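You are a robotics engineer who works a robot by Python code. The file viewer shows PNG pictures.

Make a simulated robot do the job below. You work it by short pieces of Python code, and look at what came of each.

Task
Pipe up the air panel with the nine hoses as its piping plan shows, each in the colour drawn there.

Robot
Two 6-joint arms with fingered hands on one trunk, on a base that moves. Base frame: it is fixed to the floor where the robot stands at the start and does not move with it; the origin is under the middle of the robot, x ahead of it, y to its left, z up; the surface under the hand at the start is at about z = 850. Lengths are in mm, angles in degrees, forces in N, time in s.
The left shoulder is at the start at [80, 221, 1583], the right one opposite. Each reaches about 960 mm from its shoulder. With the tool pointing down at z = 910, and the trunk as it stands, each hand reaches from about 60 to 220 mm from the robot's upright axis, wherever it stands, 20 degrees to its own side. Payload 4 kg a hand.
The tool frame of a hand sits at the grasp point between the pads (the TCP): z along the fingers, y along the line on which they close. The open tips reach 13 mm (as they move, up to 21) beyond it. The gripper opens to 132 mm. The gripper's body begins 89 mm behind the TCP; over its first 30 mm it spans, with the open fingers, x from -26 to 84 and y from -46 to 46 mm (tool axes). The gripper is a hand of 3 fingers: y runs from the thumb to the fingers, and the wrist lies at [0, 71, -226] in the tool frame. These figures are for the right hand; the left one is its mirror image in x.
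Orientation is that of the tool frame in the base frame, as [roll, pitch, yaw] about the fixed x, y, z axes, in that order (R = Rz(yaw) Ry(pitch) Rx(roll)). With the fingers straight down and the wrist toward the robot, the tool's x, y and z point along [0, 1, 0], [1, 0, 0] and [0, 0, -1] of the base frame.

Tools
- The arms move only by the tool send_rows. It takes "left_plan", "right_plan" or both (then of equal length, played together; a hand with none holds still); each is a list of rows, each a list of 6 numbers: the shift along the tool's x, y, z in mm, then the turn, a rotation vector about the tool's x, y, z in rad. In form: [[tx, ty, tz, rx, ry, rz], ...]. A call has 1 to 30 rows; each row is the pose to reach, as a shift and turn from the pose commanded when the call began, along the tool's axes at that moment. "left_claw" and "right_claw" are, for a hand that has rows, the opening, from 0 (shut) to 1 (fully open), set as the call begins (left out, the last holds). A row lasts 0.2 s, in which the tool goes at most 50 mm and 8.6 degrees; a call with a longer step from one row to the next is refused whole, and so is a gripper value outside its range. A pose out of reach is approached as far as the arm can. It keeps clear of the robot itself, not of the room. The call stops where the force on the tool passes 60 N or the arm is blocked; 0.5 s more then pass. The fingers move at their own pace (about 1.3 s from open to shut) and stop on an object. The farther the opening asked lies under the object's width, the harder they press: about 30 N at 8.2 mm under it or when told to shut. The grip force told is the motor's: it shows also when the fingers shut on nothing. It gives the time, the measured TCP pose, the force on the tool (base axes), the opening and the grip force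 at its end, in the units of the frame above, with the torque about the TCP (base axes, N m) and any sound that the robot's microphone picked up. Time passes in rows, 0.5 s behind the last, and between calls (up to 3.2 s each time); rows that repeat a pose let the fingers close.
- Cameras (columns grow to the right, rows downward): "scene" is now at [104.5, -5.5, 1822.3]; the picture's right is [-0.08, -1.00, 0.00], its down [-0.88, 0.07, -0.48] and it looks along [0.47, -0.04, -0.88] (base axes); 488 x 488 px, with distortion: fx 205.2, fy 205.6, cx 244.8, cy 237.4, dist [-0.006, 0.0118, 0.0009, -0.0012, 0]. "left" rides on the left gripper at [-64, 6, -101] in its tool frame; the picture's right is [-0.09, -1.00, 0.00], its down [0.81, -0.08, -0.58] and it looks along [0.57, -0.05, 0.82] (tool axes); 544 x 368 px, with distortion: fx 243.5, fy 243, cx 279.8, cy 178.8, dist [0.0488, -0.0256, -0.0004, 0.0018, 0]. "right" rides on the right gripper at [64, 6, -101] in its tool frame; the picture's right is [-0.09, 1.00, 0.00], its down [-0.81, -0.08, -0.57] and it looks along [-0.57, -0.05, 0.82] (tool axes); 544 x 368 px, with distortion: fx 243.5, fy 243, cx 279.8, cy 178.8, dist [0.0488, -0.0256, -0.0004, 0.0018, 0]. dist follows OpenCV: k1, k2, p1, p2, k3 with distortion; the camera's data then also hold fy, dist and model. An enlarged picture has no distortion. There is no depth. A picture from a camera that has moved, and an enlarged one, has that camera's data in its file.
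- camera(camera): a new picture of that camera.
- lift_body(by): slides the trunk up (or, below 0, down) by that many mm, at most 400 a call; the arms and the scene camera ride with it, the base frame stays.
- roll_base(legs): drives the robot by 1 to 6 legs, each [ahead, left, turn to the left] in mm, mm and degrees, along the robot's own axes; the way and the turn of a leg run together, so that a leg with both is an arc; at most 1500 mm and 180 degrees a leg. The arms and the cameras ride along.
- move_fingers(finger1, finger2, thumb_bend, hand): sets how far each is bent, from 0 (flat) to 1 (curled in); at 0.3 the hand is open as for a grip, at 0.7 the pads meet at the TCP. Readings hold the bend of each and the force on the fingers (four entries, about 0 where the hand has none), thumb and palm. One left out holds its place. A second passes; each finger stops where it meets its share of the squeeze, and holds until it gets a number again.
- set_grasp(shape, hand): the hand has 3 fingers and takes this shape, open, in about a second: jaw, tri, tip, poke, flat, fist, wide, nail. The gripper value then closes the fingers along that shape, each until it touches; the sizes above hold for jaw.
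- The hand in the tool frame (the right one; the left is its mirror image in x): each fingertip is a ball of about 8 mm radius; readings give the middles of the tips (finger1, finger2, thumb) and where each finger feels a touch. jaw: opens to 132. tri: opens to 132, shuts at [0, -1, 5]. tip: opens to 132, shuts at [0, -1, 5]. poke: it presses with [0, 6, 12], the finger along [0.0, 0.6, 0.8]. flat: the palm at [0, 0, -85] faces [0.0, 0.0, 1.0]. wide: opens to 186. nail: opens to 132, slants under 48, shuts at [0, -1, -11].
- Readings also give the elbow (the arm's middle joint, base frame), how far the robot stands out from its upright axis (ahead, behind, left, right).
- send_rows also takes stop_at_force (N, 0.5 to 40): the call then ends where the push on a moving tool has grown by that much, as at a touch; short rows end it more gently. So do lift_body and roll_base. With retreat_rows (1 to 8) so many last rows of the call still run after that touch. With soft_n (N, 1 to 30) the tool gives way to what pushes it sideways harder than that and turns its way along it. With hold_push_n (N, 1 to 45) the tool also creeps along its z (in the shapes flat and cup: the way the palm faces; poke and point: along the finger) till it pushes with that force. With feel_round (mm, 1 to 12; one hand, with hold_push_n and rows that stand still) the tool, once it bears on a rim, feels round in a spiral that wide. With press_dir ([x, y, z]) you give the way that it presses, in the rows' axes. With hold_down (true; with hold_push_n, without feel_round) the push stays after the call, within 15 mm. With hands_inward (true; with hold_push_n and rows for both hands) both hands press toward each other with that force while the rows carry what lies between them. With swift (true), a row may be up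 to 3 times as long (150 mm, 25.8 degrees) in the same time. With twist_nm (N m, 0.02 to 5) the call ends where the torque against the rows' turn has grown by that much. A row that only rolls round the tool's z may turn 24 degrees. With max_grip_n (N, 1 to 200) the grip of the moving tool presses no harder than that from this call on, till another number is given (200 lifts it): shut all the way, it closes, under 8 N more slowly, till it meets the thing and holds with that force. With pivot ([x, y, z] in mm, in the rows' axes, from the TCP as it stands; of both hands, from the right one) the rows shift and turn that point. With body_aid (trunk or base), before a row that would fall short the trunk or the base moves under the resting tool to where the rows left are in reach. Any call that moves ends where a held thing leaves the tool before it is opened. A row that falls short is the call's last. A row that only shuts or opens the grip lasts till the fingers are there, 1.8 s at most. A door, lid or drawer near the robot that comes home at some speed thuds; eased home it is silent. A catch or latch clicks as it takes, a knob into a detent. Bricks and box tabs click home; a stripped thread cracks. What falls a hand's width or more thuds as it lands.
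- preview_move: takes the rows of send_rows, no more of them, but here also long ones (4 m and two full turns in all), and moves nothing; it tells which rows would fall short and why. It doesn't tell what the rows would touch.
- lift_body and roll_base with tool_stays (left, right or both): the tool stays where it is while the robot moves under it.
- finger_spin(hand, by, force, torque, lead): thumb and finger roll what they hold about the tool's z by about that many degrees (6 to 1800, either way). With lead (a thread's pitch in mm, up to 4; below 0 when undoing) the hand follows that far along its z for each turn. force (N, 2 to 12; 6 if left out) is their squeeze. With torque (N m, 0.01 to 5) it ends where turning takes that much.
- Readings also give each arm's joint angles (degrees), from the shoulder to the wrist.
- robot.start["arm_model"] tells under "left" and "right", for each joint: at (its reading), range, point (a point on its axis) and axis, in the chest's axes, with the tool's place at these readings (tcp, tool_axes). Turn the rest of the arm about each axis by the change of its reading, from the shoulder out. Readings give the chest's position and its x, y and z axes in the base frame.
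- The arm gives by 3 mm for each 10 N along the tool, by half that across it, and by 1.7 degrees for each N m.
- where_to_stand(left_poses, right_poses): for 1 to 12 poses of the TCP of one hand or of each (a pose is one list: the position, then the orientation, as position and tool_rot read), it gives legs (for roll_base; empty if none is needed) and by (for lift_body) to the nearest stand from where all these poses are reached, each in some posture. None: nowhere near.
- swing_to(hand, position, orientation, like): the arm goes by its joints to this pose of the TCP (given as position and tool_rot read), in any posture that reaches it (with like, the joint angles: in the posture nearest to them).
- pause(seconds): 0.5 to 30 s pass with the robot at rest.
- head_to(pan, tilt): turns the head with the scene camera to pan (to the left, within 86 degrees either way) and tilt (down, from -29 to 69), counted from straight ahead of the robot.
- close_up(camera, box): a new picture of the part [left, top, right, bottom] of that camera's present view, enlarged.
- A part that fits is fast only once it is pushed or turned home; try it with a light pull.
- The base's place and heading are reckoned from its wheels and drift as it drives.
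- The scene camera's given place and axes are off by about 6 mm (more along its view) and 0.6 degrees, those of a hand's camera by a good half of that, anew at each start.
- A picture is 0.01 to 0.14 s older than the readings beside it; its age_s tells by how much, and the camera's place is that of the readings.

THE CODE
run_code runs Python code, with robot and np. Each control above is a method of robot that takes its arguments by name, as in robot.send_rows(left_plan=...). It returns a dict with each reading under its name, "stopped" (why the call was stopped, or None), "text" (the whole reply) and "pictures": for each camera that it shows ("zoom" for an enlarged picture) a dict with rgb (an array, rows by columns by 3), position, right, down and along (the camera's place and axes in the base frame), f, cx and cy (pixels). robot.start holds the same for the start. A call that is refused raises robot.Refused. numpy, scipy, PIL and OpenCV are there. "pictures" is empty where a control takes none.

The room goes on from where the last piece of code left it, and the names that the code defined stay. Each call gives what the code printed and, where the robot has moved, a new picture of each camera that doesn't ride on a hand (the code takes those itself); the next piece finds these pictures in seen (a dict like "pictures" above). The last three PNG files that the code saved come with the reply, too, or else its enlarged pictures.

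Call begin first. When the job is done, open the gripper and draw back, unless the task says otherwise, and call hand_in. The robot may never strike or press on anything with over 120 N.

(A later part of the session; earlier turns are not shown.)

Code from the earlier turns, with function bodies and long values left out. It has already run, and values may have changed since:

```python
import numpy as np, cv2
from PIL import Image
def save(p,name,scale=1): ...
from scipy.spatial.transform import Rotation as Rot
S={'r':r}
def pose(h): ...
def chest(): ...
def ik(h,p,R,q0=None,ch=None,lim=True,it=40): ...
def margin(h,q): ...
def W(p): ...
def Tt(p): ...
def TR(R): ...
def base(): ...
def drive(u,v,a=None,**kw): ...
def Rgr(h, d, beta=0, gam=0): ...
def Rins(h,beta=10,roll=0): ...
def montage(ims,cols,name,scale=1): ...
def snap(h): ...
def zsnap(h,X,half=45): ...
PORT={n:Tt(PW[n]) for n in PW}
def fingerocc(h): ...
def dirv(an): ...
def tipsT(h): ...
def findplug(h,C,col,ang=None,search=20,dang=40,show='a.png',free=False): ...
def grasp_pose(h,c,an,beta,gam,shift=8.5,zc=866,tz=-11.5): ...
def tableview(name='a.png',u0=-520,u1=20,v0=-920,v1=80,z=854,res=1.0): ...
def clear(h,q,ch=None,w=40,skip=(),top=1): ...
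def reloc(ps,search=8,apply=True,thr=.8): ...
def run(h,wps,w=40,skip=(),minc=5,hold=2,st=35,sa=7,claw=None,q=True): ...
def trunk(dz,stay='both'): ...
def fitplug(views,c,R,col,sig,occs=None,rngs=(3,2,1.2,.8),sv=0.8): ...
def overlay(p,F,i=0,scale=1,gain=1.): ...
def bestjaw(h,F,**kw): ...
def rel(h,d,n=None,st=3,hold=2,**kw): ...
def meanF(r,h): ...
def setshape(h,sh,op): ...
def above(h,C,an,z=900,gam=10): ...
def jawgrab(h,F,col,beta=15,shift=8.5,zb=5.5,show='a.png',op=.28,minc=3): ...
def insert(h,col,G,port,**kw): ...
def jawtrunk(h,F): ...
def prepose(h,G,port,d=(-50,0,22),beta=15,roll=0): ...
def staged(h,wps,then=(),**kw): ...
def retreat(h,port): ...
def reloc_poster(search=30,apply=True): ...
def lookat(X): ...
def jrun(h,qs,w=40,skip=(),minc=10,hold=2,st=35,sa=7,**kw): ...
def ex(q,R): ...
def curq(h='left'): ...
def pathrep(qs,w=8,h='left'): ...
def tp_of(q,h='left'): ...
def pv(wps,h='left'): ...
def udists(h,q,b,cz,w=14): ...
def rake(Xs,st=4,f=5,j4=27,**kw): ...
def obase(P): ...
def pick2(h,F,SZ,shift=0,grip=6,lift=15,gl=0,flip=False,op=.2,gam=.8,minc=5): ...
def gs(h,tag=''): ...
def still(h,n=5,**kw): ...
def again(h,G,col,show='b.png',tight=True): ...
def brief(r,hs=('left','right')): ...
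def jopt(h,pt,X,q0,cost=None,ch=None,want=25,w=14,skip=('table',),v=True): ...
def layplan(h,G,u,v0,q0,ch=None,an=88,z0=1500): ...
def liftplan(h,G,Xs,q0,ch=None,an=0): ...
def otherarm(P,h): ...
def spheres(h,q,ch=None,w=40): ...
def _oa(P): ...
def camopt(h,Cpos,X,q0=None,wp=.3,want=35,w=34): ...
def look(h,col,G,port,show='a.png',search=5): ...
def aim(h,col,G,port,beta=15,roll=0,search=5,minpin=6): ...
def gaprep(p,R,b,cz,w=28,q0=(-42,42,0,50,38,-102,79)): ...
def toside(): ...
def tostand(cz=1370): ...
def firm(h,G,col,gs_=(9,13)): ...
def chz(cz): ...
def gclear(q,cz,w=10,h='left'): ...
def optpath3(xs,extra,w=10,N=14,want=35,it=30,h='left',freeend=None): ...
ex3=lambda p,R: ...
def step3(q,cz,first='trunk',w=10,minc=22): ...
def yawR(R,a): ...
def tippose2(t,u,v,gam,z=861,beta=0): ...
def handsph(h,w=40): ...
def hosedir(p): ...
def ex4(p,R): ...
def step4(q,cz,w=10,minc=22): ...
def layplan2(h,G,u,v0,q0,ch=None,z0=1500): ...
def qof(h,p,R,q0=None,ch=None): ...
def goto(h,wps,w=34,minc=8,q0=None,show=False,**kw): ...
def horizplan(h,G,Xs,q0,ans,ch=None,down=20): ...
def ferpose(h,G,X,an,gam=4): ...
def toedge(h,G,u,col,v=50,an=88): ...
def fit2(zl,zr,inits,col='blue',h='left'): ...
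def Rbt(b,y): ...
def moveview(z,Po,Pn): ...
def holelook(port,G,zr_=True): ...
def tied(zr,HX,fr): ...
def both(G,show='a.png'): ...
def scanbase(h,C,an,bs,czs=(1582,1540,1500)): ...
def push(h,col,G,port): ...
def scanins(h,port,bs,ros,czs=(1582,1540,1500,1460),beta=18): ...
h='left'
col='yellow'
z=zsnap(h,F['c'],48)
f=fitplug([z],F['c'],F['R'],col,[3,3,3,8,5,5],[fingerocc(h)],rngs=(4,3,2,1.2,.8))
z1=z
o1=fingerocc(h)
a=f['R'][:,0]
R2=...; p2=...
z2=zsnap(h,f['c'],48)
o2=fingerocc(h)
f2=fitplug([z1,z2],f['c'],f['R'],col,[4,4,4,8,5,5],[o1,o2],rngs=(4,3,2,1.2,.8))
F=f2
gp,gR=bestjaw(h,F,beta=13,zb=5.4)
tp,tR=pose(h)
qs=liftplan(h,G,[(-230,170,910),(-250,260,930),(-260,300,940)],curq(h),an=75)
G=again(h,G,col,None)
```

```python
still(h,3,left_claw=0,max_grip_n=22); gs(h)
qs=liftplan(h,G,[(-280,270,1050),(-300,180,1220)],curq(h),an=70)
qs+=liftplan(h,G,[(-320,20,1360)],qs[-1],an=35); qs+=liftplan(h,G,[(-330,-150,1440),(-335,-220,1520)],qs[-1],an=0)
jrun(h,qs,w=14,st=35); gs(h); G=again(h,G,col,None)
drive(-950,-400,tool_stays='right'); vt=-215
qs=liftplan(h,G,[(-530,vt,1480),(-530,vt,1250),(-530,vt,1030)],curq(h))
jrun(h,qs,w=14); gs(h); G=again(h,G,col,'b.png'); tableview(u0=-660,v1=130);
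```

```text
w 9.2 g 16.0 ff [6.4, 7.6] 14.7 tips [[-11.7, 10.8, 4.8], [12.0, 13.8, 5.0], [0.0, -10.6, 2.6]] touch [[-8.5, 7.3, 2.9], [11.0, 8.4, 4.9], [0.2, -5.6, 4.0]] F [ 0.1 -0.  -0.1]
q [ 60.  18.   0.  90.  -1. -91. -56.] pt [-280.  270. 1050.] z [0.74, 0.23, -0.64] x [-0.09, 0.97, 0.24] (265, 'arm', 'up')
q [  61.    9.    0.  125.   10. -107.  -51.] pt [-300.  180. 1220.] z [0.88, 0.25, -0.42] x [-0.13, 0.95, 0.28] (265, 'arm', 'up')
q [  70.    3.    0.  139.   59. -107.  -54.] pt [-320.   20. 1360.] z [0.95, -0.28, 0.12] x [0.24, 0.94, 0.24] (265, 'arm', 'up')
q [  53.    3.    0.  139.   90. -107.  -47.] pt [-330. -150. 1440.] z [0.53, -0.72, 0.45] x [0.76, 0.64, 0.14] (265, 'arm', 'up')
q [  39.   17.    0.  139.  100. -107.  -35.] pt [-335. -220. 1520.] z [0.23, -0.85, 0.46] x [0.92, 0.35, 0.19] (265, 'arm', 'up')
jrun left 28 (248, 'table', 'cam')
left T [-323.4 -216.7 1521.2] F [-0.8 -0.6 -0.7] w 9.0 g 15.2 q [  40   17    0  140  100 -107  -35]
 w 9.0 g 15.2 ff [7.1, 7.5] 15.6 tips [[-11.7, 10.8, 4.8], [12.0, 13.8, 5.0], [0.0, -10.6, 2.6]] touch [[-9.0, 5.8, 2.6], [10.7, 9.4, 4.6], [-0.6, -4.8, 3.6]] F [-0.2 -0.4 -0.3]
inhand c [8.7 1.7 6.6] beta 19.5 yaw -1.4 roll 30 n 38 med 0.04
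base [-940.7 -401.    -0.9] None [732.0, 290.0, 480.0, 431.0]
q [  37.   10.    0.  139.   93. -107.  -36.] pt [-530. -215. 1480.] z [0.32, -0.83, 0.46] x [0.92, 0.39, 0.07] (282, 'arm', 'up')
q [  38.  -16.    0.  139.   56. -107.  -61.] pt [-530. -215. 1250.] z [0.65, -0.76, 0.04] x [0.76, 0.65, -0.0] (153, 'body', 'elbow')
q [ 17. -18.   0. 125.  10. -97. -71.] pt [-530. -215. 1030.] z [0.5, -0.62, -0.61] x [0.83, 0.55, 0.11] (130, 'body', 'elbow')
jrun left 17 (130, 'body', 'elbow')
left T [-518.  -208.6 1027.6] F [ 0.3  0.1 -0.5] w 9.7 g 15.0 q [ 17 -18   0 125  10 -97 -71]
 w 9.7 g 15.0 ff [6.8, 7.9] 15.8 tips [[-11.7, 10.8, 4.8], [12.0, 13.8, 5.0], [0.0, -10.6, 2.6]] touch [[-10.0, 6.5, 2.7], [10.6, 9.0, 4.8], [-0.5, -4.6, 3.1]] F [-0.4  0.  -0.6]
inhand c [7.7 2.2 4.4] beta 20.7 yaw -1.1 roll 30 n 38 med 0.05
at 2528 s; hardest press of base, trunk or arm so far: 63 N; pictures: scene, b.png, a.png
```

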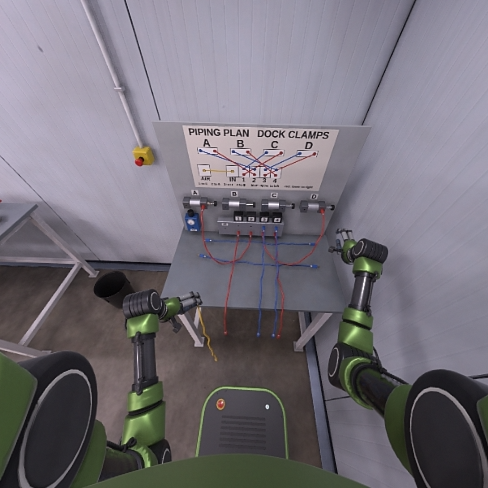

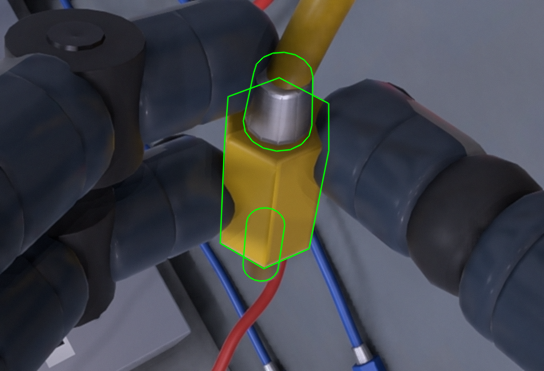

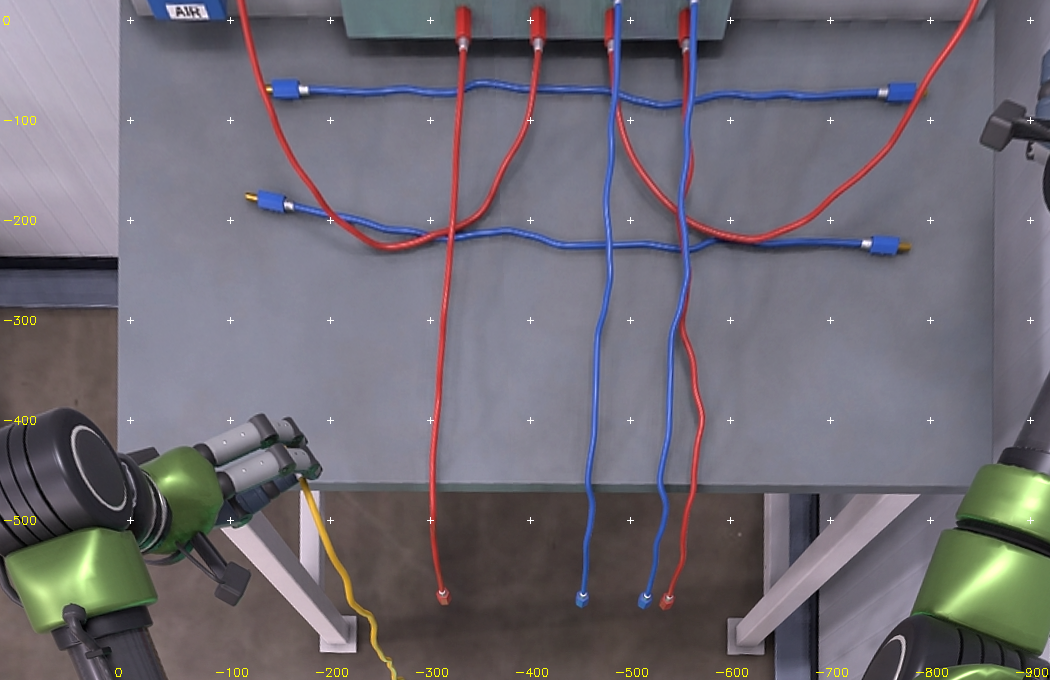

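```python
qs=liftplan(h,G,[(-420,-215,1000),(-340,-230,1000)],curq(h)); jrun(h,qs,w=14)
drive(-745,-400,tool_stays='both'); lookat([0,-400,1100]); reloc_poster(); gs(h)
G=again(h,G,col,None); port='IN'; RO=0; BE=np.degrees(np.arcsin(G['Rt'][2,0])); v=PORT[port][1]
pp=prepose(h,G,port,roll=RO,beta=BE); fin=prepose(h,G,port,(18,0,0),roll=RO,beta=BE)
staged(h,[(W([-230,v-10,1000]),Rins(h,30,RO)),pp],then=[fin],w=14,st=22,hold=3); reloc([snap(h)])
still(h,4,left_claw=0,max_grip_n=30); gs(h); G=again(h,G,col,None); BE=np.degrees(np.arcsin(G['Rt'][2,0]))
G=aim(h,col,G,port,roll=RO,beta=BE,minpin=0)
```

```text
q [  7.  -5.   0. 109.  -2. -88. -67.] pt [-420. -215. 1000.] z [0.53, -0.51, -0.67] x [0.82, 0.49, 0.28] (161, 'apron', 'finger')
q [  3.   6.   0.  97.  -4. -84. -64.] pt [-340. -230. 1000.] z [0.55, -0.5, -0.67] x [0.82, 0.48, 0.32] (162, 'apron', 'finger')
jrun left 7 (125, 'table', 'finger')
left T [-327.6 -223.4 1000.7] F [-0.5  0.5 -0.9] w 9.7 g 16.1 q [  3   6   0  97  -5 -84 -63]
base [-751.8 -393.3   -0.2] None [536.0, 290.0, 297.0, 440.0]
poster n 14 shift [0.19, -4.15, -0.17] med 0.10
 w 9.8 g 15.4 ff [6.1, 8.1] 15.3 tips [[-11.7, 10.8, 4.8], [12.0, 13.8, 5.0], [0.0, -10.6, 2.6]] touch [[-8.9, 6.0, 2.0], [10.2, 9.1, 4.7], [0.0, -4.1, 2.8]] F [ 0.2 -0.1  0.1]
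inhand c [7.2 2.  3.6] beta 21.7 yaw -1.7 roll 29 n 38 med 0.06
staged [1528. 1528. 1528.] [19, 19, 24]
reloc ['AIR', 'IN', 'U2'] shift [ 1.3 -1.5 -0. ] rms 0.52
 w 9.5 g 21.2 ff [8.0, 10.2] 19.5 tips [[-11.5, 10.2, 4.9], [12.0, 13.8, 5.0], [-0.1, -10.2, 1.8]] touch [[-8.9, 6.9, 1.9], [11.2, 9.2, 5.1], [-0.4, -4.3, 2.0]] F [-0.9 -0.1 -0.6]
inhand c [7.  2.3 3.6] beta 23.7 yaw -2.6 roll 30 n 35 med 0.06
inhand c [7.4 2.3 4.1] beta 24.3 yaw -3.1 roll 29 n 35 8 med 0.06 sd [1.1 0.7 0.1 1.8 0.4 0.6]
  tip-port [-15.   -0.3   0.5] dir [ 0.7 -1.1] hole (array([ 0. ,  1.1, -0.8]), np.float64(3.74), 48, 0.03)
inhand c [7.6 2.3 4.2] beta 24.1 yaw -3.4 roll 28 n 39 11 med 0.07 sd [1.1 0.7 0.1 1.6 0.4 0.6]
  tip-port [-6.   0.7 -1.1] dir [0.4 0.3] hole (array([0. , 0.9, 0.1]), np.float64(3.73), 41, 0.02)
err [6.  0.1 1.2]
at 2547 s; hardest press of base, trunk or arm so far: 63 N; pictures: scene, a.png
```

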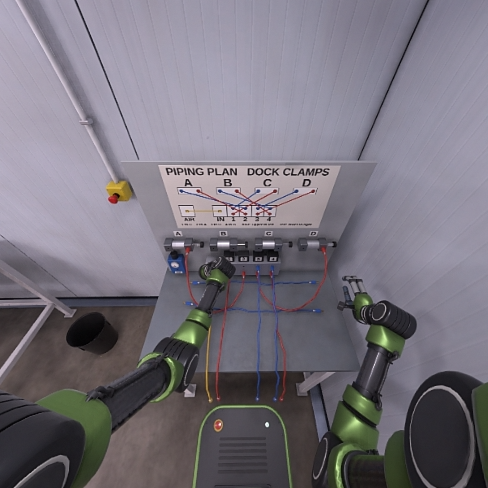

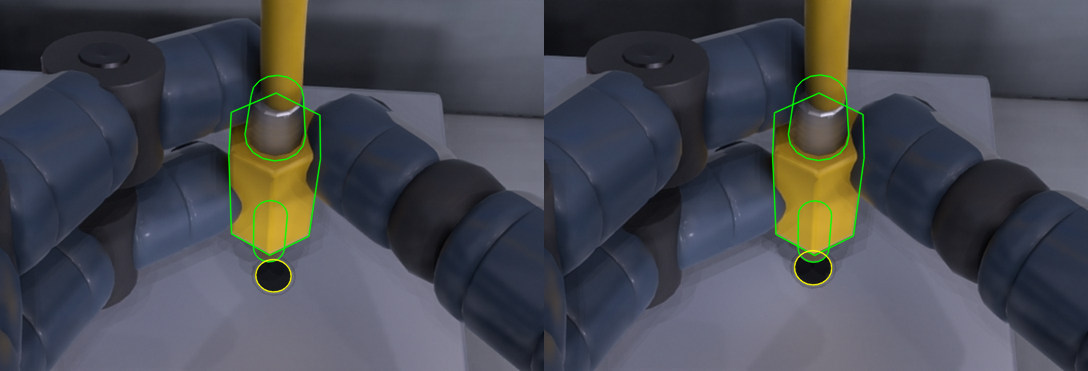

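```python
G['err']=G['err']+[-1,0,.3]; insert(h,col,G,port)
```

```text
push 2.9:-1,-0,1 3.0:-2,-1,2 3.7:-5,-2,2 5.5:-5,-2,2 6.9:-7,-1,1 7.0:-10,-1,3 7.8:-13,-2,2 9.9:-16,-1,3 12.2:-13,-1,3 ['heard: snap']
 pull [-4.4 -0.8  2.9  5.8] depth 11.6 ['hardest press of base, trunk or arm so far: 63 N', 'stops so far: 1']
 seated IN [-15.5   0.2   1.6] n 55
at 2569 s; hardest press of base, trunk or arm so far: 63 N; pictures: scene, b.png
```

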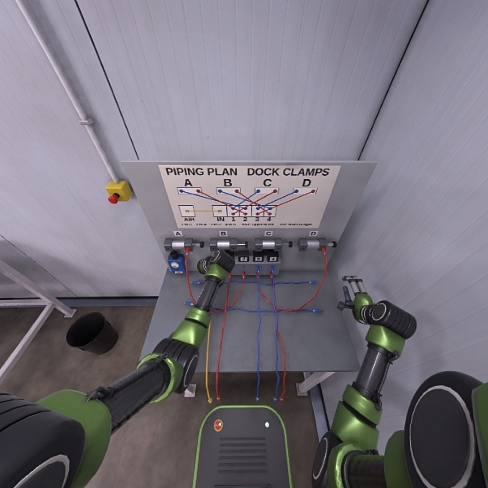

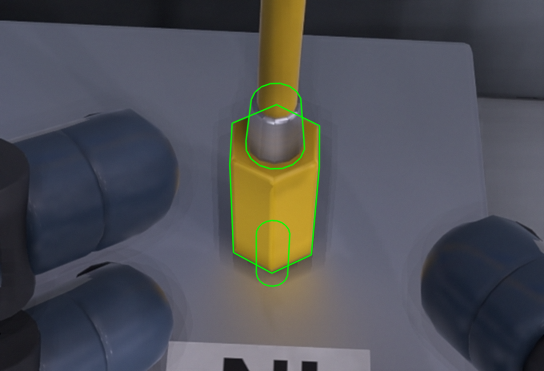

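```python
retreat(h,port); lookat([0,-400,1100]); reloc_poster(); tableview(u0=-600,v1=130);
scanbase('left',[-186,-138],76,[(-751,-393),(-720,-380)],(1582,1540,1500))
```

```text
staged [1528. 1528.] [26, 20]
poster n 14 shift [-1.49, 1.45, 0.06] med 0.09
-751 -393 1582 [  3.  51.   0. -10. -10. -78. -11.] 27.9 -12 | up -83 -9 (67, 'cyl', 'wrist')
-751 -393 1540 [  3.  43.   0.  14. -10. -95. -14.] 2.3 12 | up -107 8 (35, 'cyl', 'wrist')
-751 -393 1500 [   3.   33.    0.   41.  -11. -111.  -17.] 0.0 4 | up -118 -3 (34, 'cyl', 'wrist')
-720 -380 1582 [  2.  45.   0.  -0.  -9. -83. -11.] 7.6 -2 | up -102 13 (42, 'cyl', 'wrist')
-720 -380 1540 [   2.   29.    0.   40.  -10. -107.  -15.] 0.0 8 | up -114 1 (33, 'cyl', 'wrist')
-720 -380 1500 [   2.   25.    0.   54.  -11. -117.  -17.] 0.0 -2 | up -122 -7 (34, 'cyl', 'wrist')
at 2576 s; hardest press of base, trunk or arm so far: 63 N; pictures: scene, a.png
```

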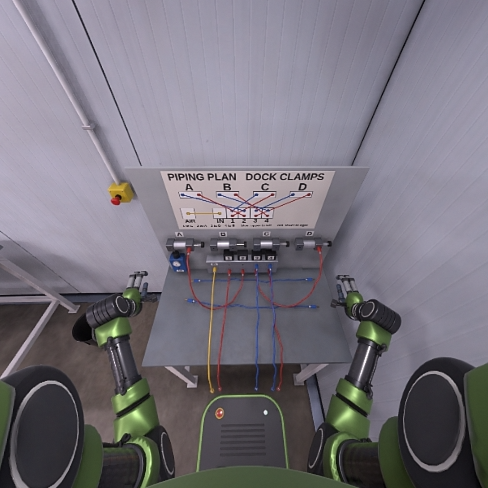

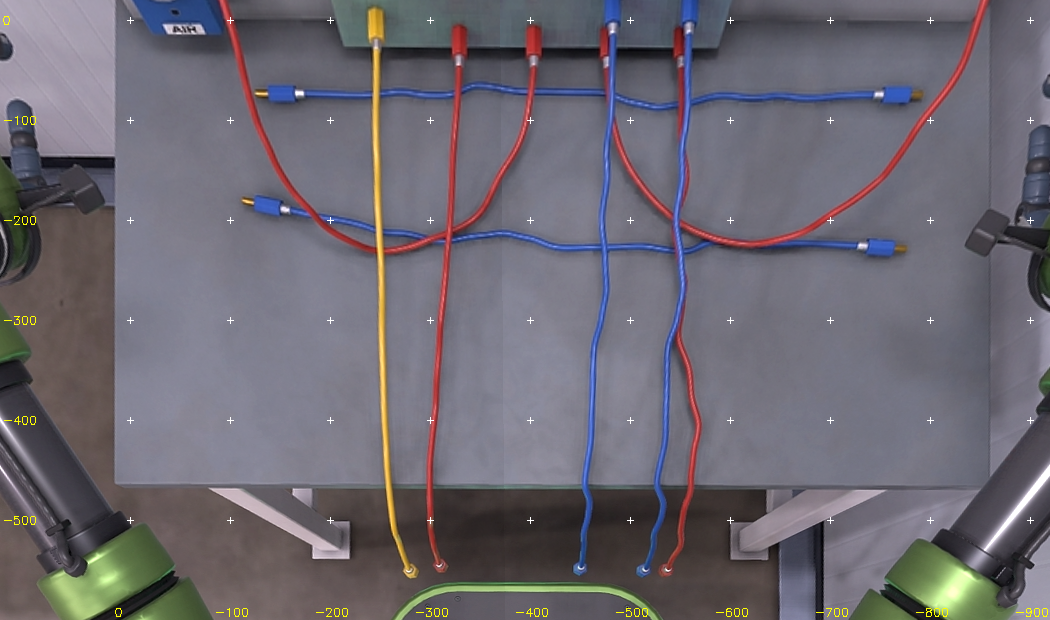

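```python
def fpose(X,an,be,gam,t=(12,8,5)):
    R=Rgr('left',dirv(an),be,gam); return W(X)-R@np.array(t,float),R
LOOPA=np.array([[-80,-158,1090],[-120,-155,1070],[-140,-150,1030],[-150,-150,980],[-165,-158,930],[-195,-185,890],[-228,-240,868]])
def loopclear(h,q,ch=None,w=10):
    C,r,nm=spheres(h,q,ch,w); P=Tt(C); L=np.concatenate([np.linspace(a,b,6) for a,b in zip(LOOPA,LOOPA[1:])]); d=np.linalg.norm(P[:,None]-L[None],axis=2).min(1)-r-3; return round(d.min()),nm[d.argmin()]
for nm,X,an in(('#2',[-191,-159,868],76),('#2e',[-205,-45,868],95),('#1',[-73,-172,868],90),('#1e',[-185,-50,868],120)):
  for be,gam in((-35,15),(-35,25),(-45,25),(-45,35)):
    best=None
    for cz in(1582,1540,1500,1460,1420):
        p_,R_=fpose(X,an,be,gam); ch=chz(cz); q,e=ik(h,p_,R_,ch=ch,lim=False)
        if e<1 and (best is None or min(margin(h,q),q[3]-20)>best[0]): best=(round(min(margin(h,q),q[3]-20)),cz,np.round(q).tolist(),clear(h,q,ch,w=5,skip=('table','apron')),loopclear(h,q,ch))
    R_=TR(R_); print(nm,be,gam,best,'dz thumb %.1f'%((R_@np.array([-12,-17,-1]))[2]))
```

```text
#2 -35 15 (10, 1540, [16.0, 33.0, 0.0, 32.0, 15.0, -105.0, -39.0], (63, 'air', 'wrist'), (-7, 'finger')) dz thumb 4.1
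#2 -35 25 (11, 1540, [18.0, 23.0, 0.0, 49.0, 20.0, -104.0, -37.0], (101, 'air', 'wrist'), (-3, 'finger')) dz thumb 1.7
#2 -45 25 (7, 1540, [21.0, 33.0, 0.0, 27.0, 25.0, -101.0, -45.0], (92, 'air', 'wrist'), (-1, 'finger')) dz thumb 4.0
#2 -45 35 (16, 1540, [23.0, 22.0, 0.0, 44.0, 31.0, -99.0, -43.0], (117, 'air', 'finger'), (-1, 'finger')) dz thumb 2.2
#2e -35 15 (9, 1540, [30.0, 31.0, 0.0, 37.0, 18.0, -106.0, -34.0], (121, 'air', 'finger'), (99, 'finger')) dz thumb 4.1
#2e -35 25 (14, 1582, [32.0, 27.0, 0.0, 34.0, 22.0, -92.0, -36.0], (129, 'air', 'finger'), (100, 'tip')) dz thumb 1.7
#2e -45 25 (13, 1540, [35.0, 28.0, 0.0, 35.0, 28.0, -102.0, -40.0], (128, 'legFL', 'finger'), (101, 'tip')) dz thumb 4.0
#2e -45 35 (17, 1540, [37.0, 19.0, 0.0, 48.0, 34.0, -98.0, -38.0], (120, 'legFL', 'finger'), (102, 'tip')) dz thumb 2.2
#1 -35 15 (4, 1420, [13.0, 44.0, 0.0, 35.0, 27.0, -111.0, -18.0], (-18, 'cyl', 'wrist'), (7, 'palm')) dz thumb 4.1
#1 -35 25 (13, 1460, [13.0, 35.0, 0.0, 43.0, 29.0, -102.0, -18.0], (21, 'air', 'finger'), (-4, 'palm')) dz thumb 1.7
#1 -45 25 (7, 1420, [17.0, 36.0, 0.0, 44.0, 38.0, -108.0, -19.0], (14, 'air', 'finger'), (5, 'cam')) dz thumb 4.0
#1 -45 35 (19, 1460, [17.0, 29.0, 0.0, 47.0, 41.0, -96.0, -21.0], (23, 'air', 'finger'), (-6, 'cam')) dz thumb 2.2
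#1e -35 15 (16, 1582, [30.0, 26.0, 0.0, 36.0, 32.0, -91.0, -15.0], (103, 'air', 'finger'), (80, 'cam')) dz thumb 4.1
#1e -35 25 (29, 1582, [29.0, 16.0, 0.0, 51.0, 34.0, -86.0, -12.0], (106, 'air', 'finger'), (79, 'cam')) dz thumb 1.7
#1e -45 25 (21, 1540, [33.0, 15.0, 0.0, 57.0, 42.0, -94.0, -15.0], (109, 'air', 'finger'), (92, 'finger')) dz thumb 4.0
#1e -45 35 (31, 1582, [33.0, 12.0, 0.0, 51.0, 46.0, -78.0, -21.0], (112, 'air', 'finger'), (90, 'finger')) dz thumb 2.2
at 2576 s; hardest press of base, trunk or arm so far: 63 N; pictures: none, as the robot has not moved
```

```python
h='left'; col='blue'; BEt,GAt=-42,25
trunk(1540-chest()[0][2]); setshape(h,'jaw',.25)
goto(h,[fpose([-230,-40,960],80,BEt,GAt+10),fpose([-200,-115,900],76,BEt,GAt)],show=True)
F=findplug(h,[-186,-138],col,76)
```

```text
Traceback (most recent call last):
  File "code330", line 3, in <module>
    goto(h,[fpose([-230,-40,960],80,BEt,GAt+10),fpose([-200,-115,900],76,BEt,GAt)],show=True)
    ~~~~^^^^^^^^^^^^^^^^^^^^^^^^^^^^^^^^^^^^^^^^^^^^^^^^^^^^^^^^^^^^^^^^^^^^^^^^^^^^^^^^^^^^^
  File "code249", line 7, in goto
    for x in wps: q=qof(h,*x,q0=q) if isinstance(x,tuple) else np.array(x,float); qs.append(q)
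                    ~~~^^^^^^^^^^^
  File "code249", line 3, in qof
    if e>1 or margin(h,q)<2: raise RuntimeError('no ik %s %.1f'%(np.round(q),e))
                             ^^^^^^^^^^^^^^^^^^^^^^^^^^^^^^^^^^^^^^^^^^^^^^^^^^^
RuntimeError: no ik [  38.   16.    0.   71.   27. -120.  -42.] 0.0
at 2578 s; hardest press of base, trunk or arm so far: 63 N; pictures: scene
```

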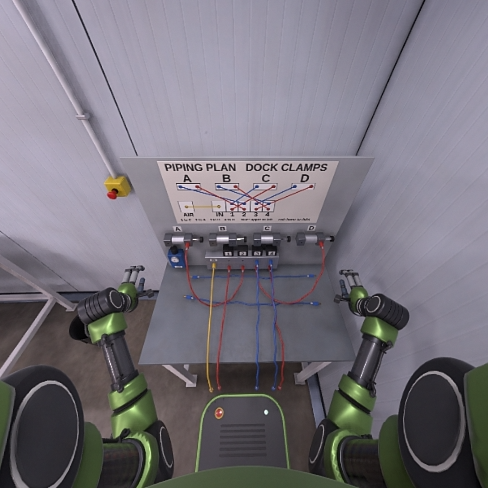

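```python
goto(h,[fpose([-230,-40,950],80,BEt,GAt+25),fpose([-195,-115,900],76,BEt,GAt+10,t=(0,0,5))],show=True)
F=findplug(h,[-186,-138],col,76)
```

```text
[  41.    8.    0.   76.   36. -109.  -43.] [[-225.0, -26.0, 1042.0], [-232.0, -37.0, 983.0]]
[  28.   22.    0.   50.   27. -105.  -44.] [[-227.0, -66.0, 936.0], [-212.0, -87.0, 918.0]]
jrun left 13 (32, 'table', 'finger')
left T [-198.6 -109.5  901.8] F [ 0.4 -0.7  1.1] w 32.7 g 0.1 q [  28   22    0   50   27 -105  -44]
plug blue coarse 0.84 [-186.6 -140.5  856.3] rpy [-2.6 -1.7 78.5] n 116 49 med 0.06
at 2582 s; hardest press of base, trunk or arm so far: 63 N; pictures: scene, a.png
```

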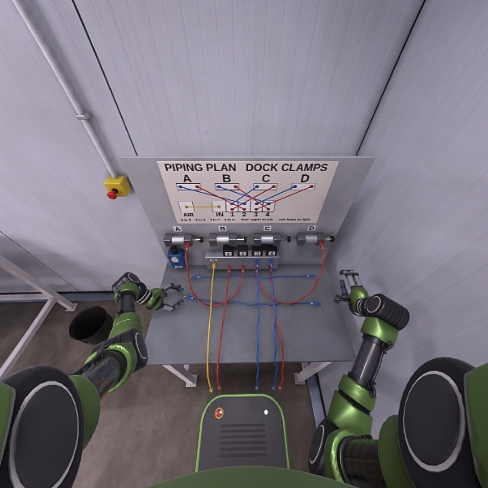

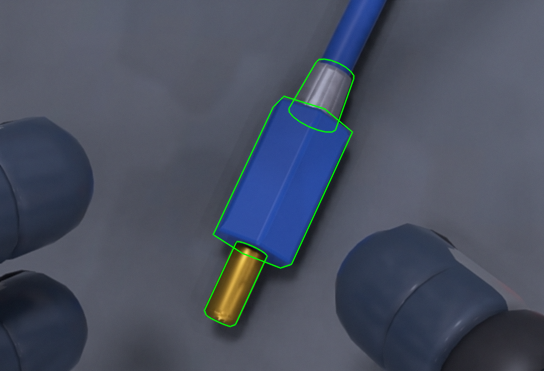

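```python
still(h,6,left_claw=0,max_grip_n=10); t2=np.array(S['r']['left_fingertips'][1]); print(S['r']['left_fingertips'])
Xf=F['T']-21*dirv(F['an']); an=F['an']
run(h,[fpose([Xf[0],Xf[1],886],an,BEt,GAt,t2),fpose([Xf[0],Xf[1],878],an,BEt,GAt,t2)],w=5,st=10,skip=('table',),hold=3); F0=meanF(S['r'],h); print(tipsT(h)-[Xf[0],Xf[1],850])
r=rel(h,[0,0,-14],st=1.2,stop_at_force=1.5,hold=0); r=still(h,3); print(tipsT(h)-[Xf[0],Xf[1],850],meanF(S['r'],h)-F0); gs(h)
save(zsnap(h,W(Xf),60),'b.png',1.2)
```

```text
[[-12.0, 4.0, 3.9], [11.6, 2.4, 5.2], [0.9, -3.2, 3.4]]
[[ -1.8 -18.   46.2]
 [  0.5  -1.8  29. ]
 [ -6.9  -8.9  35.6]]
[[ -1.3 -17.9  33.9]
 [  1.   -1.8  16.7]
 [ -6.4  -8.9  23.3]] [0.4 0.1 1.5]
 w 0.0 g 9.7 ff [0.0, 0.0] 0.1 tips [[-12.0, 4.0, 3.9], [11.6, 2.4, 5.2], [0.9, -3.2, 3.4]] touch None F [ 0.4 -0.1  1.3]
at 2591 s; hardest press of base, trunk or arm so far: 63 N; pictures: scene, b.png
```

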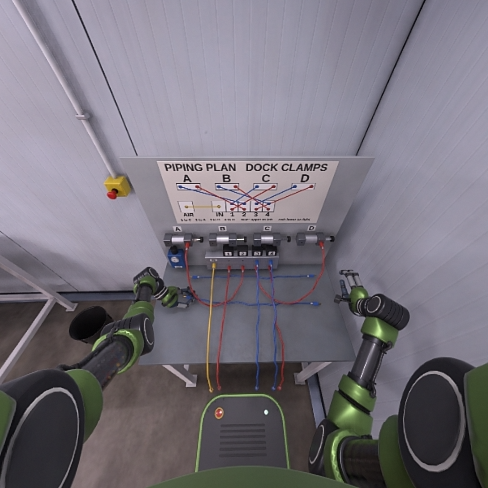

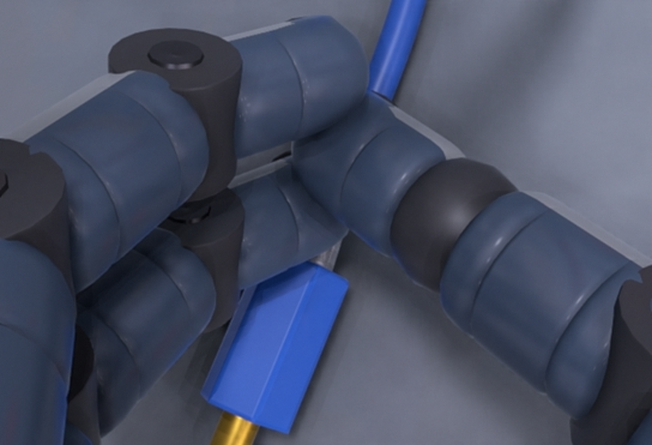

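```python
d=dirv(an+4); r=rel(h,[d[0]*40,d[1]*40,-.5],st=5,hold=2); print(meanF(r,h)-F0,tipsT(h)[1]); gs(h)
save(zsnap(h,W(tipsT(h)[1]),60),'b.png',1.2)
```

```text
[-0.2 -1.9  3.2] [-184.3 -124.2  866.4]
 w 0.0 g 9.7 ff [0.1, 0.1] 0.0 tips [[-12.0, 4.0, 3.9], [11.6, 2.4, 5.2], [0.9, -3.2, 3.4]] touch None F [-0.1 -2.1  3. ]
at 2596 s; hardest press of base, trunk or arm so far: 63 N; pictures: scene, b.png
```

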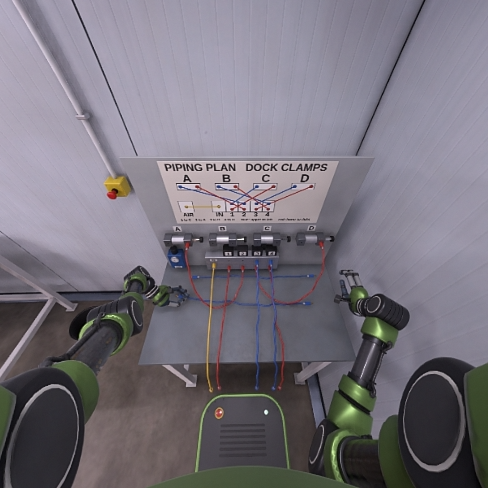

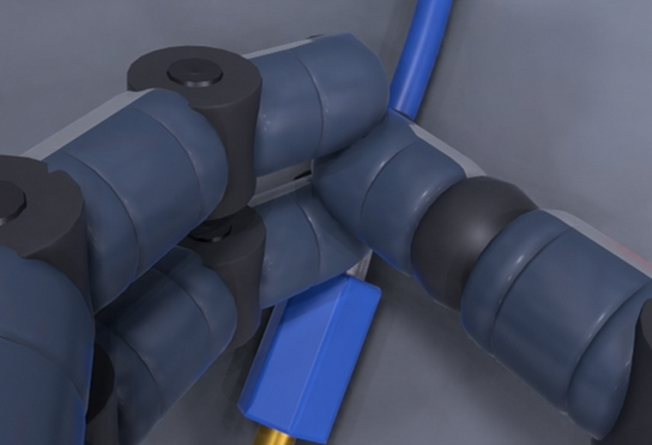

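```python
zt=tipsT(h)[1][2]+.2
run(h,[fpose([-186,-100,zt],88,BEt,GAt,t2),fpose([-194,-75,zt],98,BEt,GAt,t2),fpose([-204,-48,zt],102,BEt,GAt,t2)],w=5,st=5,sa=3,skip=('table',),hold=2); print(meanF(S['r'],h)-F0,tipsT(h)[1])
save(zsnap(h,W(tipsT(h)[1]),60),'b.png',1.2)
rel(h,[0,-3,30],st=8); tableview(u0=-600,v1=130);
```

```text
[ 0.2 -0.3  0.8] [-203.5  -45.6  867.7]
at 2607 s; hardest press of base, trunk or arm so far: 63 N; pictures: scene, b.png, a.png
```

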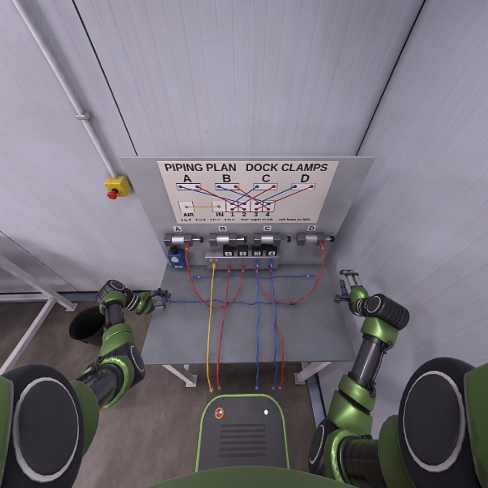

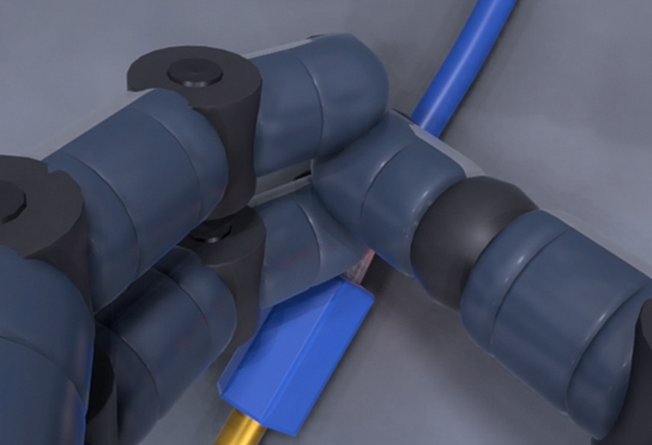

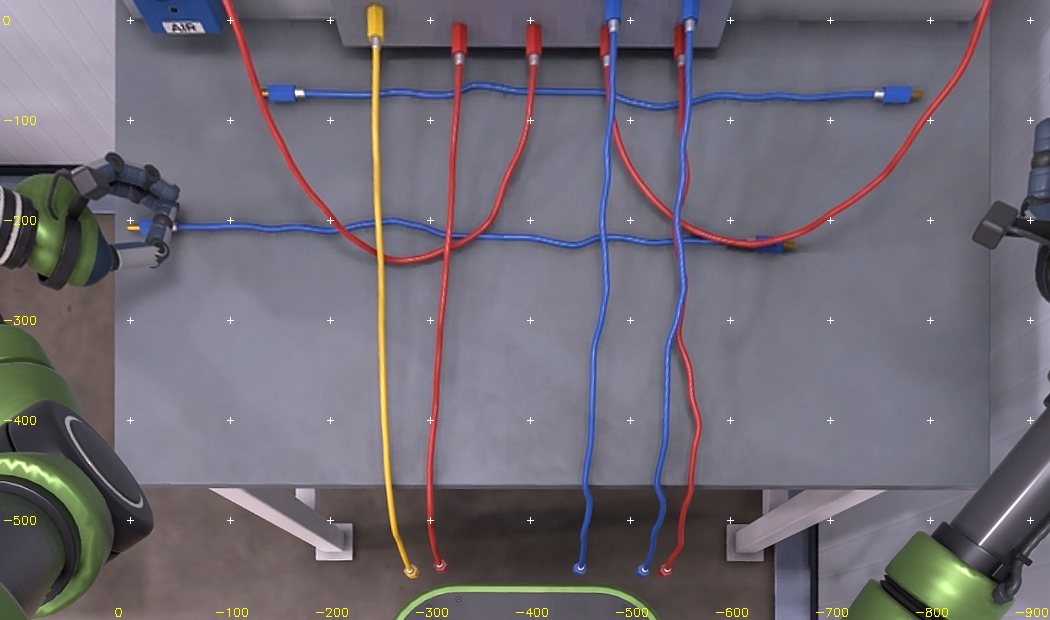

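```python
b=base(); scanbase('left',[-207,-24],91,[(b[0],b[1]),(-730,-380)],(1582,1555,1540,1520))
```

```text
-751.7584237257229 -390.9330322061717 1582 [  16.   34.    0.   28.   -9. -100.  -13.] 31.3 15 | up -95 13 (78, 'cyl', 'wrist')
-751.7584237257229 -390.9330322061717 1555 [ 16.  53.   0.  -8.  -9. -82. -10.] 13.1 -10 | up -101 14 (69, 'air', 'wrist')
-751.7584237257229 -390.9330322061717 1540 [ 16.  42.   0.  16.  -9. -96. -13.] 3.3 14 | up -107 8 (49, 'air', 'wrist')
-751.7584237257229 -390.9330322061717 1520 [  16.   36.    0.   31.  -10. -105.  -14.] 0.0 10 | up -113 2 (45, 'air', 'wrist')
-730 -380 1582 [ 16.  43.   0.   6.  -9. -88. -11.] 18.1 4 | up -98 17 (59, 'air', 'wrist')
-730 -380 1555 [ 16.  36.   0.  25.  -9. -99. -13.] 0.1 16 | up -109 6 (45, 'air', 'wrist')
-730 -380 1540 [  16.   32.    0.   35.   -9. -105.  -14.] 0.0 10 | up -112 3 (45, 'air', 'wrist')
-730 -380 1520 [  16.   29.    0.   44.  -10. -111.  -15.] 0.1 4 | up -117 -2 (45, 'air', 'wrist')
at 2607 s; hardest press of base, trunk or arm so far: 63 N; pictures: none, as the robot has not moved
```

```python
C=[-207,-24]; an=91
rel(h,[-15,10,20],st=15); setshape(h,'nail',.25); trunk(1530-chest()[0][2])
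goto(h,[above(h,[-215,-15],an,z=915,gam=22),above(h,C,an,z=900,gam=13)],show=True)
F=findplug(h,C,col,an); F['col']=col
G=pick2(h,F,850,shift=0,minc=8,gam=1.5,lift=13); G=firm(h,G,col)
```

```text
Traceback (most recent call last):
  File "code336", line 3, in <module>
    goto(h,[above(h,[-215,-15],an,z=915,gam=22),above(h,C,an,z=900,gam=13)],show=True)
    ~~~~^^^^^^^^^^^^^^^^^^^^^^^^^^^^^^^^^^^^^^^^^^^^^^^^^^^^^^^^^^^^^^^^^^^^^^^^^^^^^^
  File "code249", line 7, in goto
    for x in wps: q=qof(h,*x,q0=q) if isinstance(x,tuple) else np.array(x,float); qs.append(q)
                    ~~~^^^^^^^^^^^
  File "code249", line 3, in qof
    if e>1 or margin(h,q)<2: raise RuntimeError('no ik %s %.1f'%(np.round(q),e))
                             ^^^^^^^^^^^^^^^^^^^^^^^^^^^^^^^^^^^^^^^^^^^^^^^^^^^
RuntimeError: no ik [  18.   20.    0.   67.   -8. -113.  -18.] 0.0
at 2614 s; hardest press of base, trunk or arm so far: 63 N; pictures: scene
```

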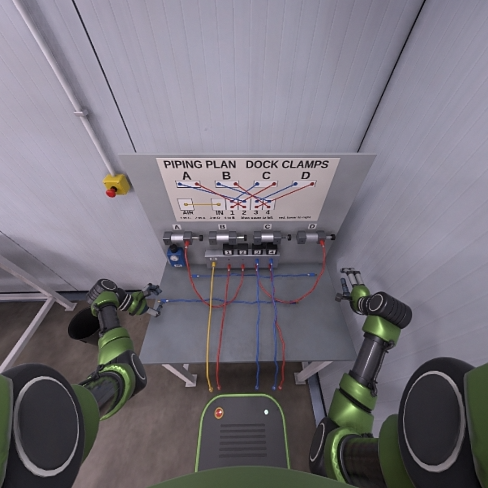

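```python
goto(h,[above(h,[-212,-18],an,z=912,gam=30),above(h,C,an,z=898,gam=19)],show=True)
F=findplug(h,C,col,an); F['col']=col
gp,gR=grasp_pose(h,F['T'],F['an'],0,1.5,shift=0,zc=866)
for dz in(-8,0,14): print(ik(h,gp+[0,0,dz],gR,q0=curq(h),lim=False))
```

```text
[  21.    8.    0.   85.   -4. -102.  -21.] [[-226.0, -41.0, 911.0], [-222.0, -30.0, 905.0]]
[  19.   16.    0.   73.   -7. -109.  -18.] [[-212.0, -19.0, 909.0], [-211.0, -21.0, 904.0]]
jrun left 9 (38, 'table', 'finger')
left T [-207.3  -24.9  899.8] F [ 0.6  1.  -0.7] w 33.0 g 0.0 q [  19   16    0   73   -7 -109  -18]
plug blue coarse 0.77 [-208.2  -27.3  856.5] rpy [-1.5  0.7 90.7] n 107 34 med 0.03
(array([  16. ,   38.3,    0. ,   24.7,   -9.4, -100.6,  -13.5]), 0.02139696986489068)
(array([  16. ,   36. ,    0. ,   30.7,   -9.5, -104.2,  -14.1]), 0.04287213196400466)
(array([  16. ,   33.4,    0. ,   37.9,   -9.8, -108.8,  -14.9]), 0.0048952863052529935)
at 2616 s; hardest press of base, trunk or arm so far: 63 N; pictures: scene, a.png
```

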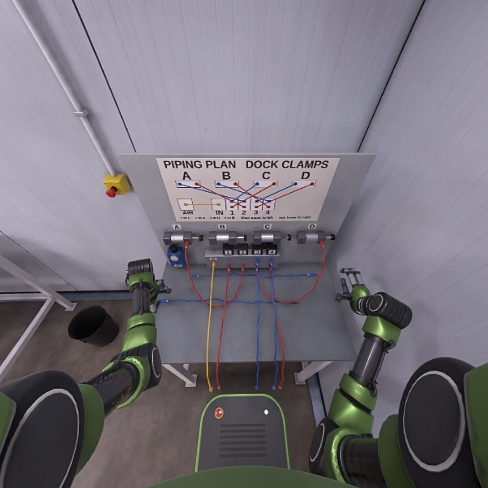

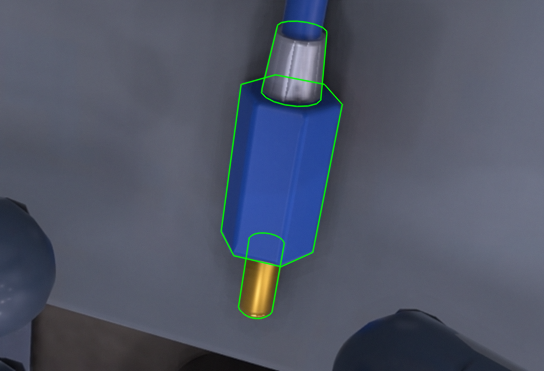

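```python
G=pick2(h,F,850,shift=0,minc=8,gam=1.5,lift=13); G=firm(h,G,col)
goto(h,[ferpose(h,G,[-208,0,880],90,12),ferpose(h,G,[-208,48,878],89,14)],w=10,st=12,stop_at_force=3,minc=3); gs(h); tableview('b.png',u0=-560,v1=130);
```

```text
down: tips z [860.1 860.3 860. ] mid err [-2.3 -0.4]
shut w 11.8 g 5.0 ff [2.6, 2.5] 4.3 tips [[-12.2, 13.7, -11.6], [12.0, 13.7, -11.2], [0.6, -13.7, -11.6]] touch [[-10.7, 8.7, -6.7], [11.5, 8.1, -8.0], [-0.7, -8.6, -9.0]] F [ 0.6 -0.4  3.1]
lift w 8.8 g 6.2 ff [1.9, 1.9] 3.5 tips [[-12.0, 12.6, -10.6], [11.4, 13.5, -11.5], [0.8, -12.2, -14.1]] touch [[-10.1, 7.3, -5.6], [11.1, 7.7, -5.3], [-0.4, -5.7, -9.4]] F [-0.   0.2  0.2]
inhand c [ 0.9 -0.7 -3.7] beta -0.5 yaw 0.8 roll 3 n 58 26 med 0.04 sd [0.4 0.2 0.5 2.  0.6 0.3]
g9 w 7.4 g 8.6 ff [3.6, 3.6] 6.7 tips [[-11.8, 13.4, -9.9], [11.9, 12.2, -10.5], [-0.3, -11.0, -12.9]] touch [[-10.0, 7.1, -4.3], [10.9, 7.8, -3.9], [0.3, -6.3, -9.1]] F [ 0.1 -0.2 -0.2]
g13 w 7.8 g 13.1 ff [5.5, 5.4] 10.4 tips [[-11.9, 12.1, -11.1], [11.9, 12.2, -10.5], [-0.3, -11.0, -12.9]] touch [[-9.6, 5.8, -4.5], [10.2, 7.1, -4.4], [0.3, -5.7, -9.1]] F [ 0.1 -0.2 -0.2]
inhand c [ 0.9 -1.  -3.9] beta -0.6 yaw 0.8 roll 5 n 55 med 0.04
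wait w 6.8 g 12.8 ff [5.9, 5.1] 10.8 tips [[-11.4, 11.3, -10.3], [11.9, 12.2, -10.5], [-0.8, -13.2, -10.2]] touch [[-9.1, 6.3, -3.2], [10.1, 5.8, -3.9], [-0.4, -6.6, -9.0]] F [-0.  -0.2 -0.3]
inhand c [ 0.7 -1.7 -3.2] beta -0.4 yaw 0.8 roll 57 n 55 med 0.04
jrun left 10 (17, 'table', 'tip')
left T [-205.5   69.7  877. ] F [-0.3 -0.6 -0.2] w 6.8 g 13.3 q [  28   28    0   51  -12 -102  -29]
 w 6.8 g 13.3 ff [6.5, 6.2] 12.4 tips [[-12.2, 12.2, -11.4], [11.9, 12.2, -10.5], [-0.1, -11.8, -10.9]] touch [[-10.2, 6.0, -4.0], [10.1, 5.2, -3.6], [0.6, -6.9, -9.0]] F [-0.2  0.  -0.2]
at 2638 s; hardest press of base, trunk or arm so far: 63 N; pictures: scene, a.png, b.png
```

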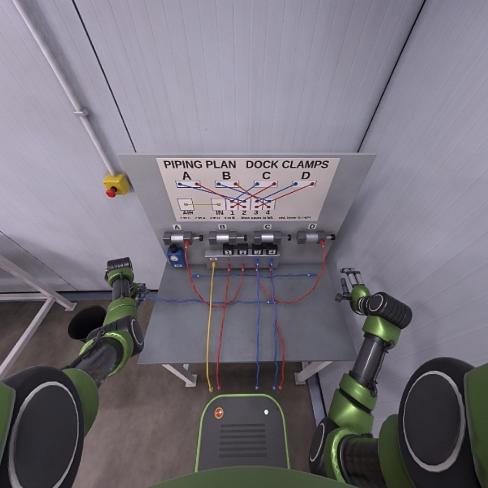

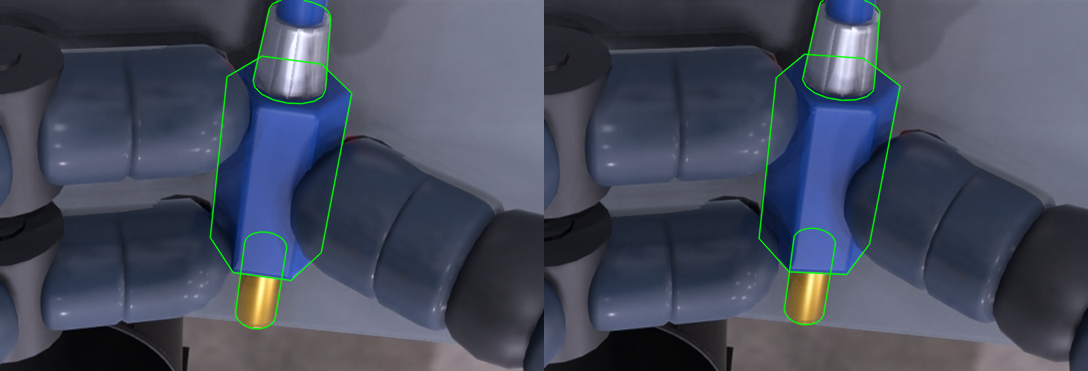

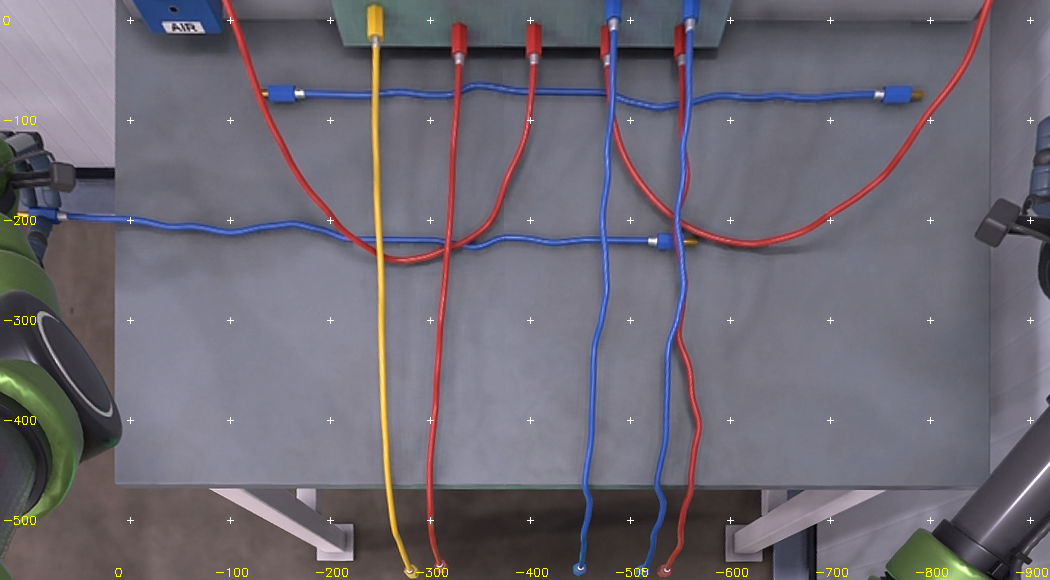

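```python
trunk(-30); F=toedge(h,G,-208,col,v=52,an=89); Image.open('a.png').save('b.png')
jawtrunk(h,F); G=jawgrab(h,F,col,zb=5.4,beta=10)
```

```text
free plug [-204.    71.3  829.4] an 87.1 pitch 28.4 n 181 45 med 0.05 tri [0.69, 0.69] offs [array([-0.6,  0.3,  1.1])]
[ 1.   0.2 -0.1] [0.  0.5 0.9] [None, (25, -9), (39, -9), (49, -9)]
[ 0.5 -0.2 -0.9] [0.9 0.2 0.4] [None, (19, 32), (3, 32), (-10, 32)]
[-0.5 -0.1 -0.9] [ 0.8 -0.3 -0.4] [None, None, None, None]
[-1.   0.3 -0.1] [-0.  -0.5 -0.9] [None, None, None, None]
refit d [-0.1  0.6  0.6] n 87 med 0.04
w 9.6 g 29.9 [[-11.9, 8.5, 5.4], [12.0, 10.1, 5.0], [0.4, -14.0, 2.3]] [13.0, 15.1, 0.1, 0.1, 29.5, 0.0]
inhand c [ 8.2 -2.2  5.4] beta 10.3 yaw -3.1 roll 36 n 59 20 med 0.07 sd [0.7 0.6 0.4 1.7 0.3 0.6]
at 2658 s; hardest press of base, trunk or arm so far: 63 N; pictures: scene, b.png, a.png
```

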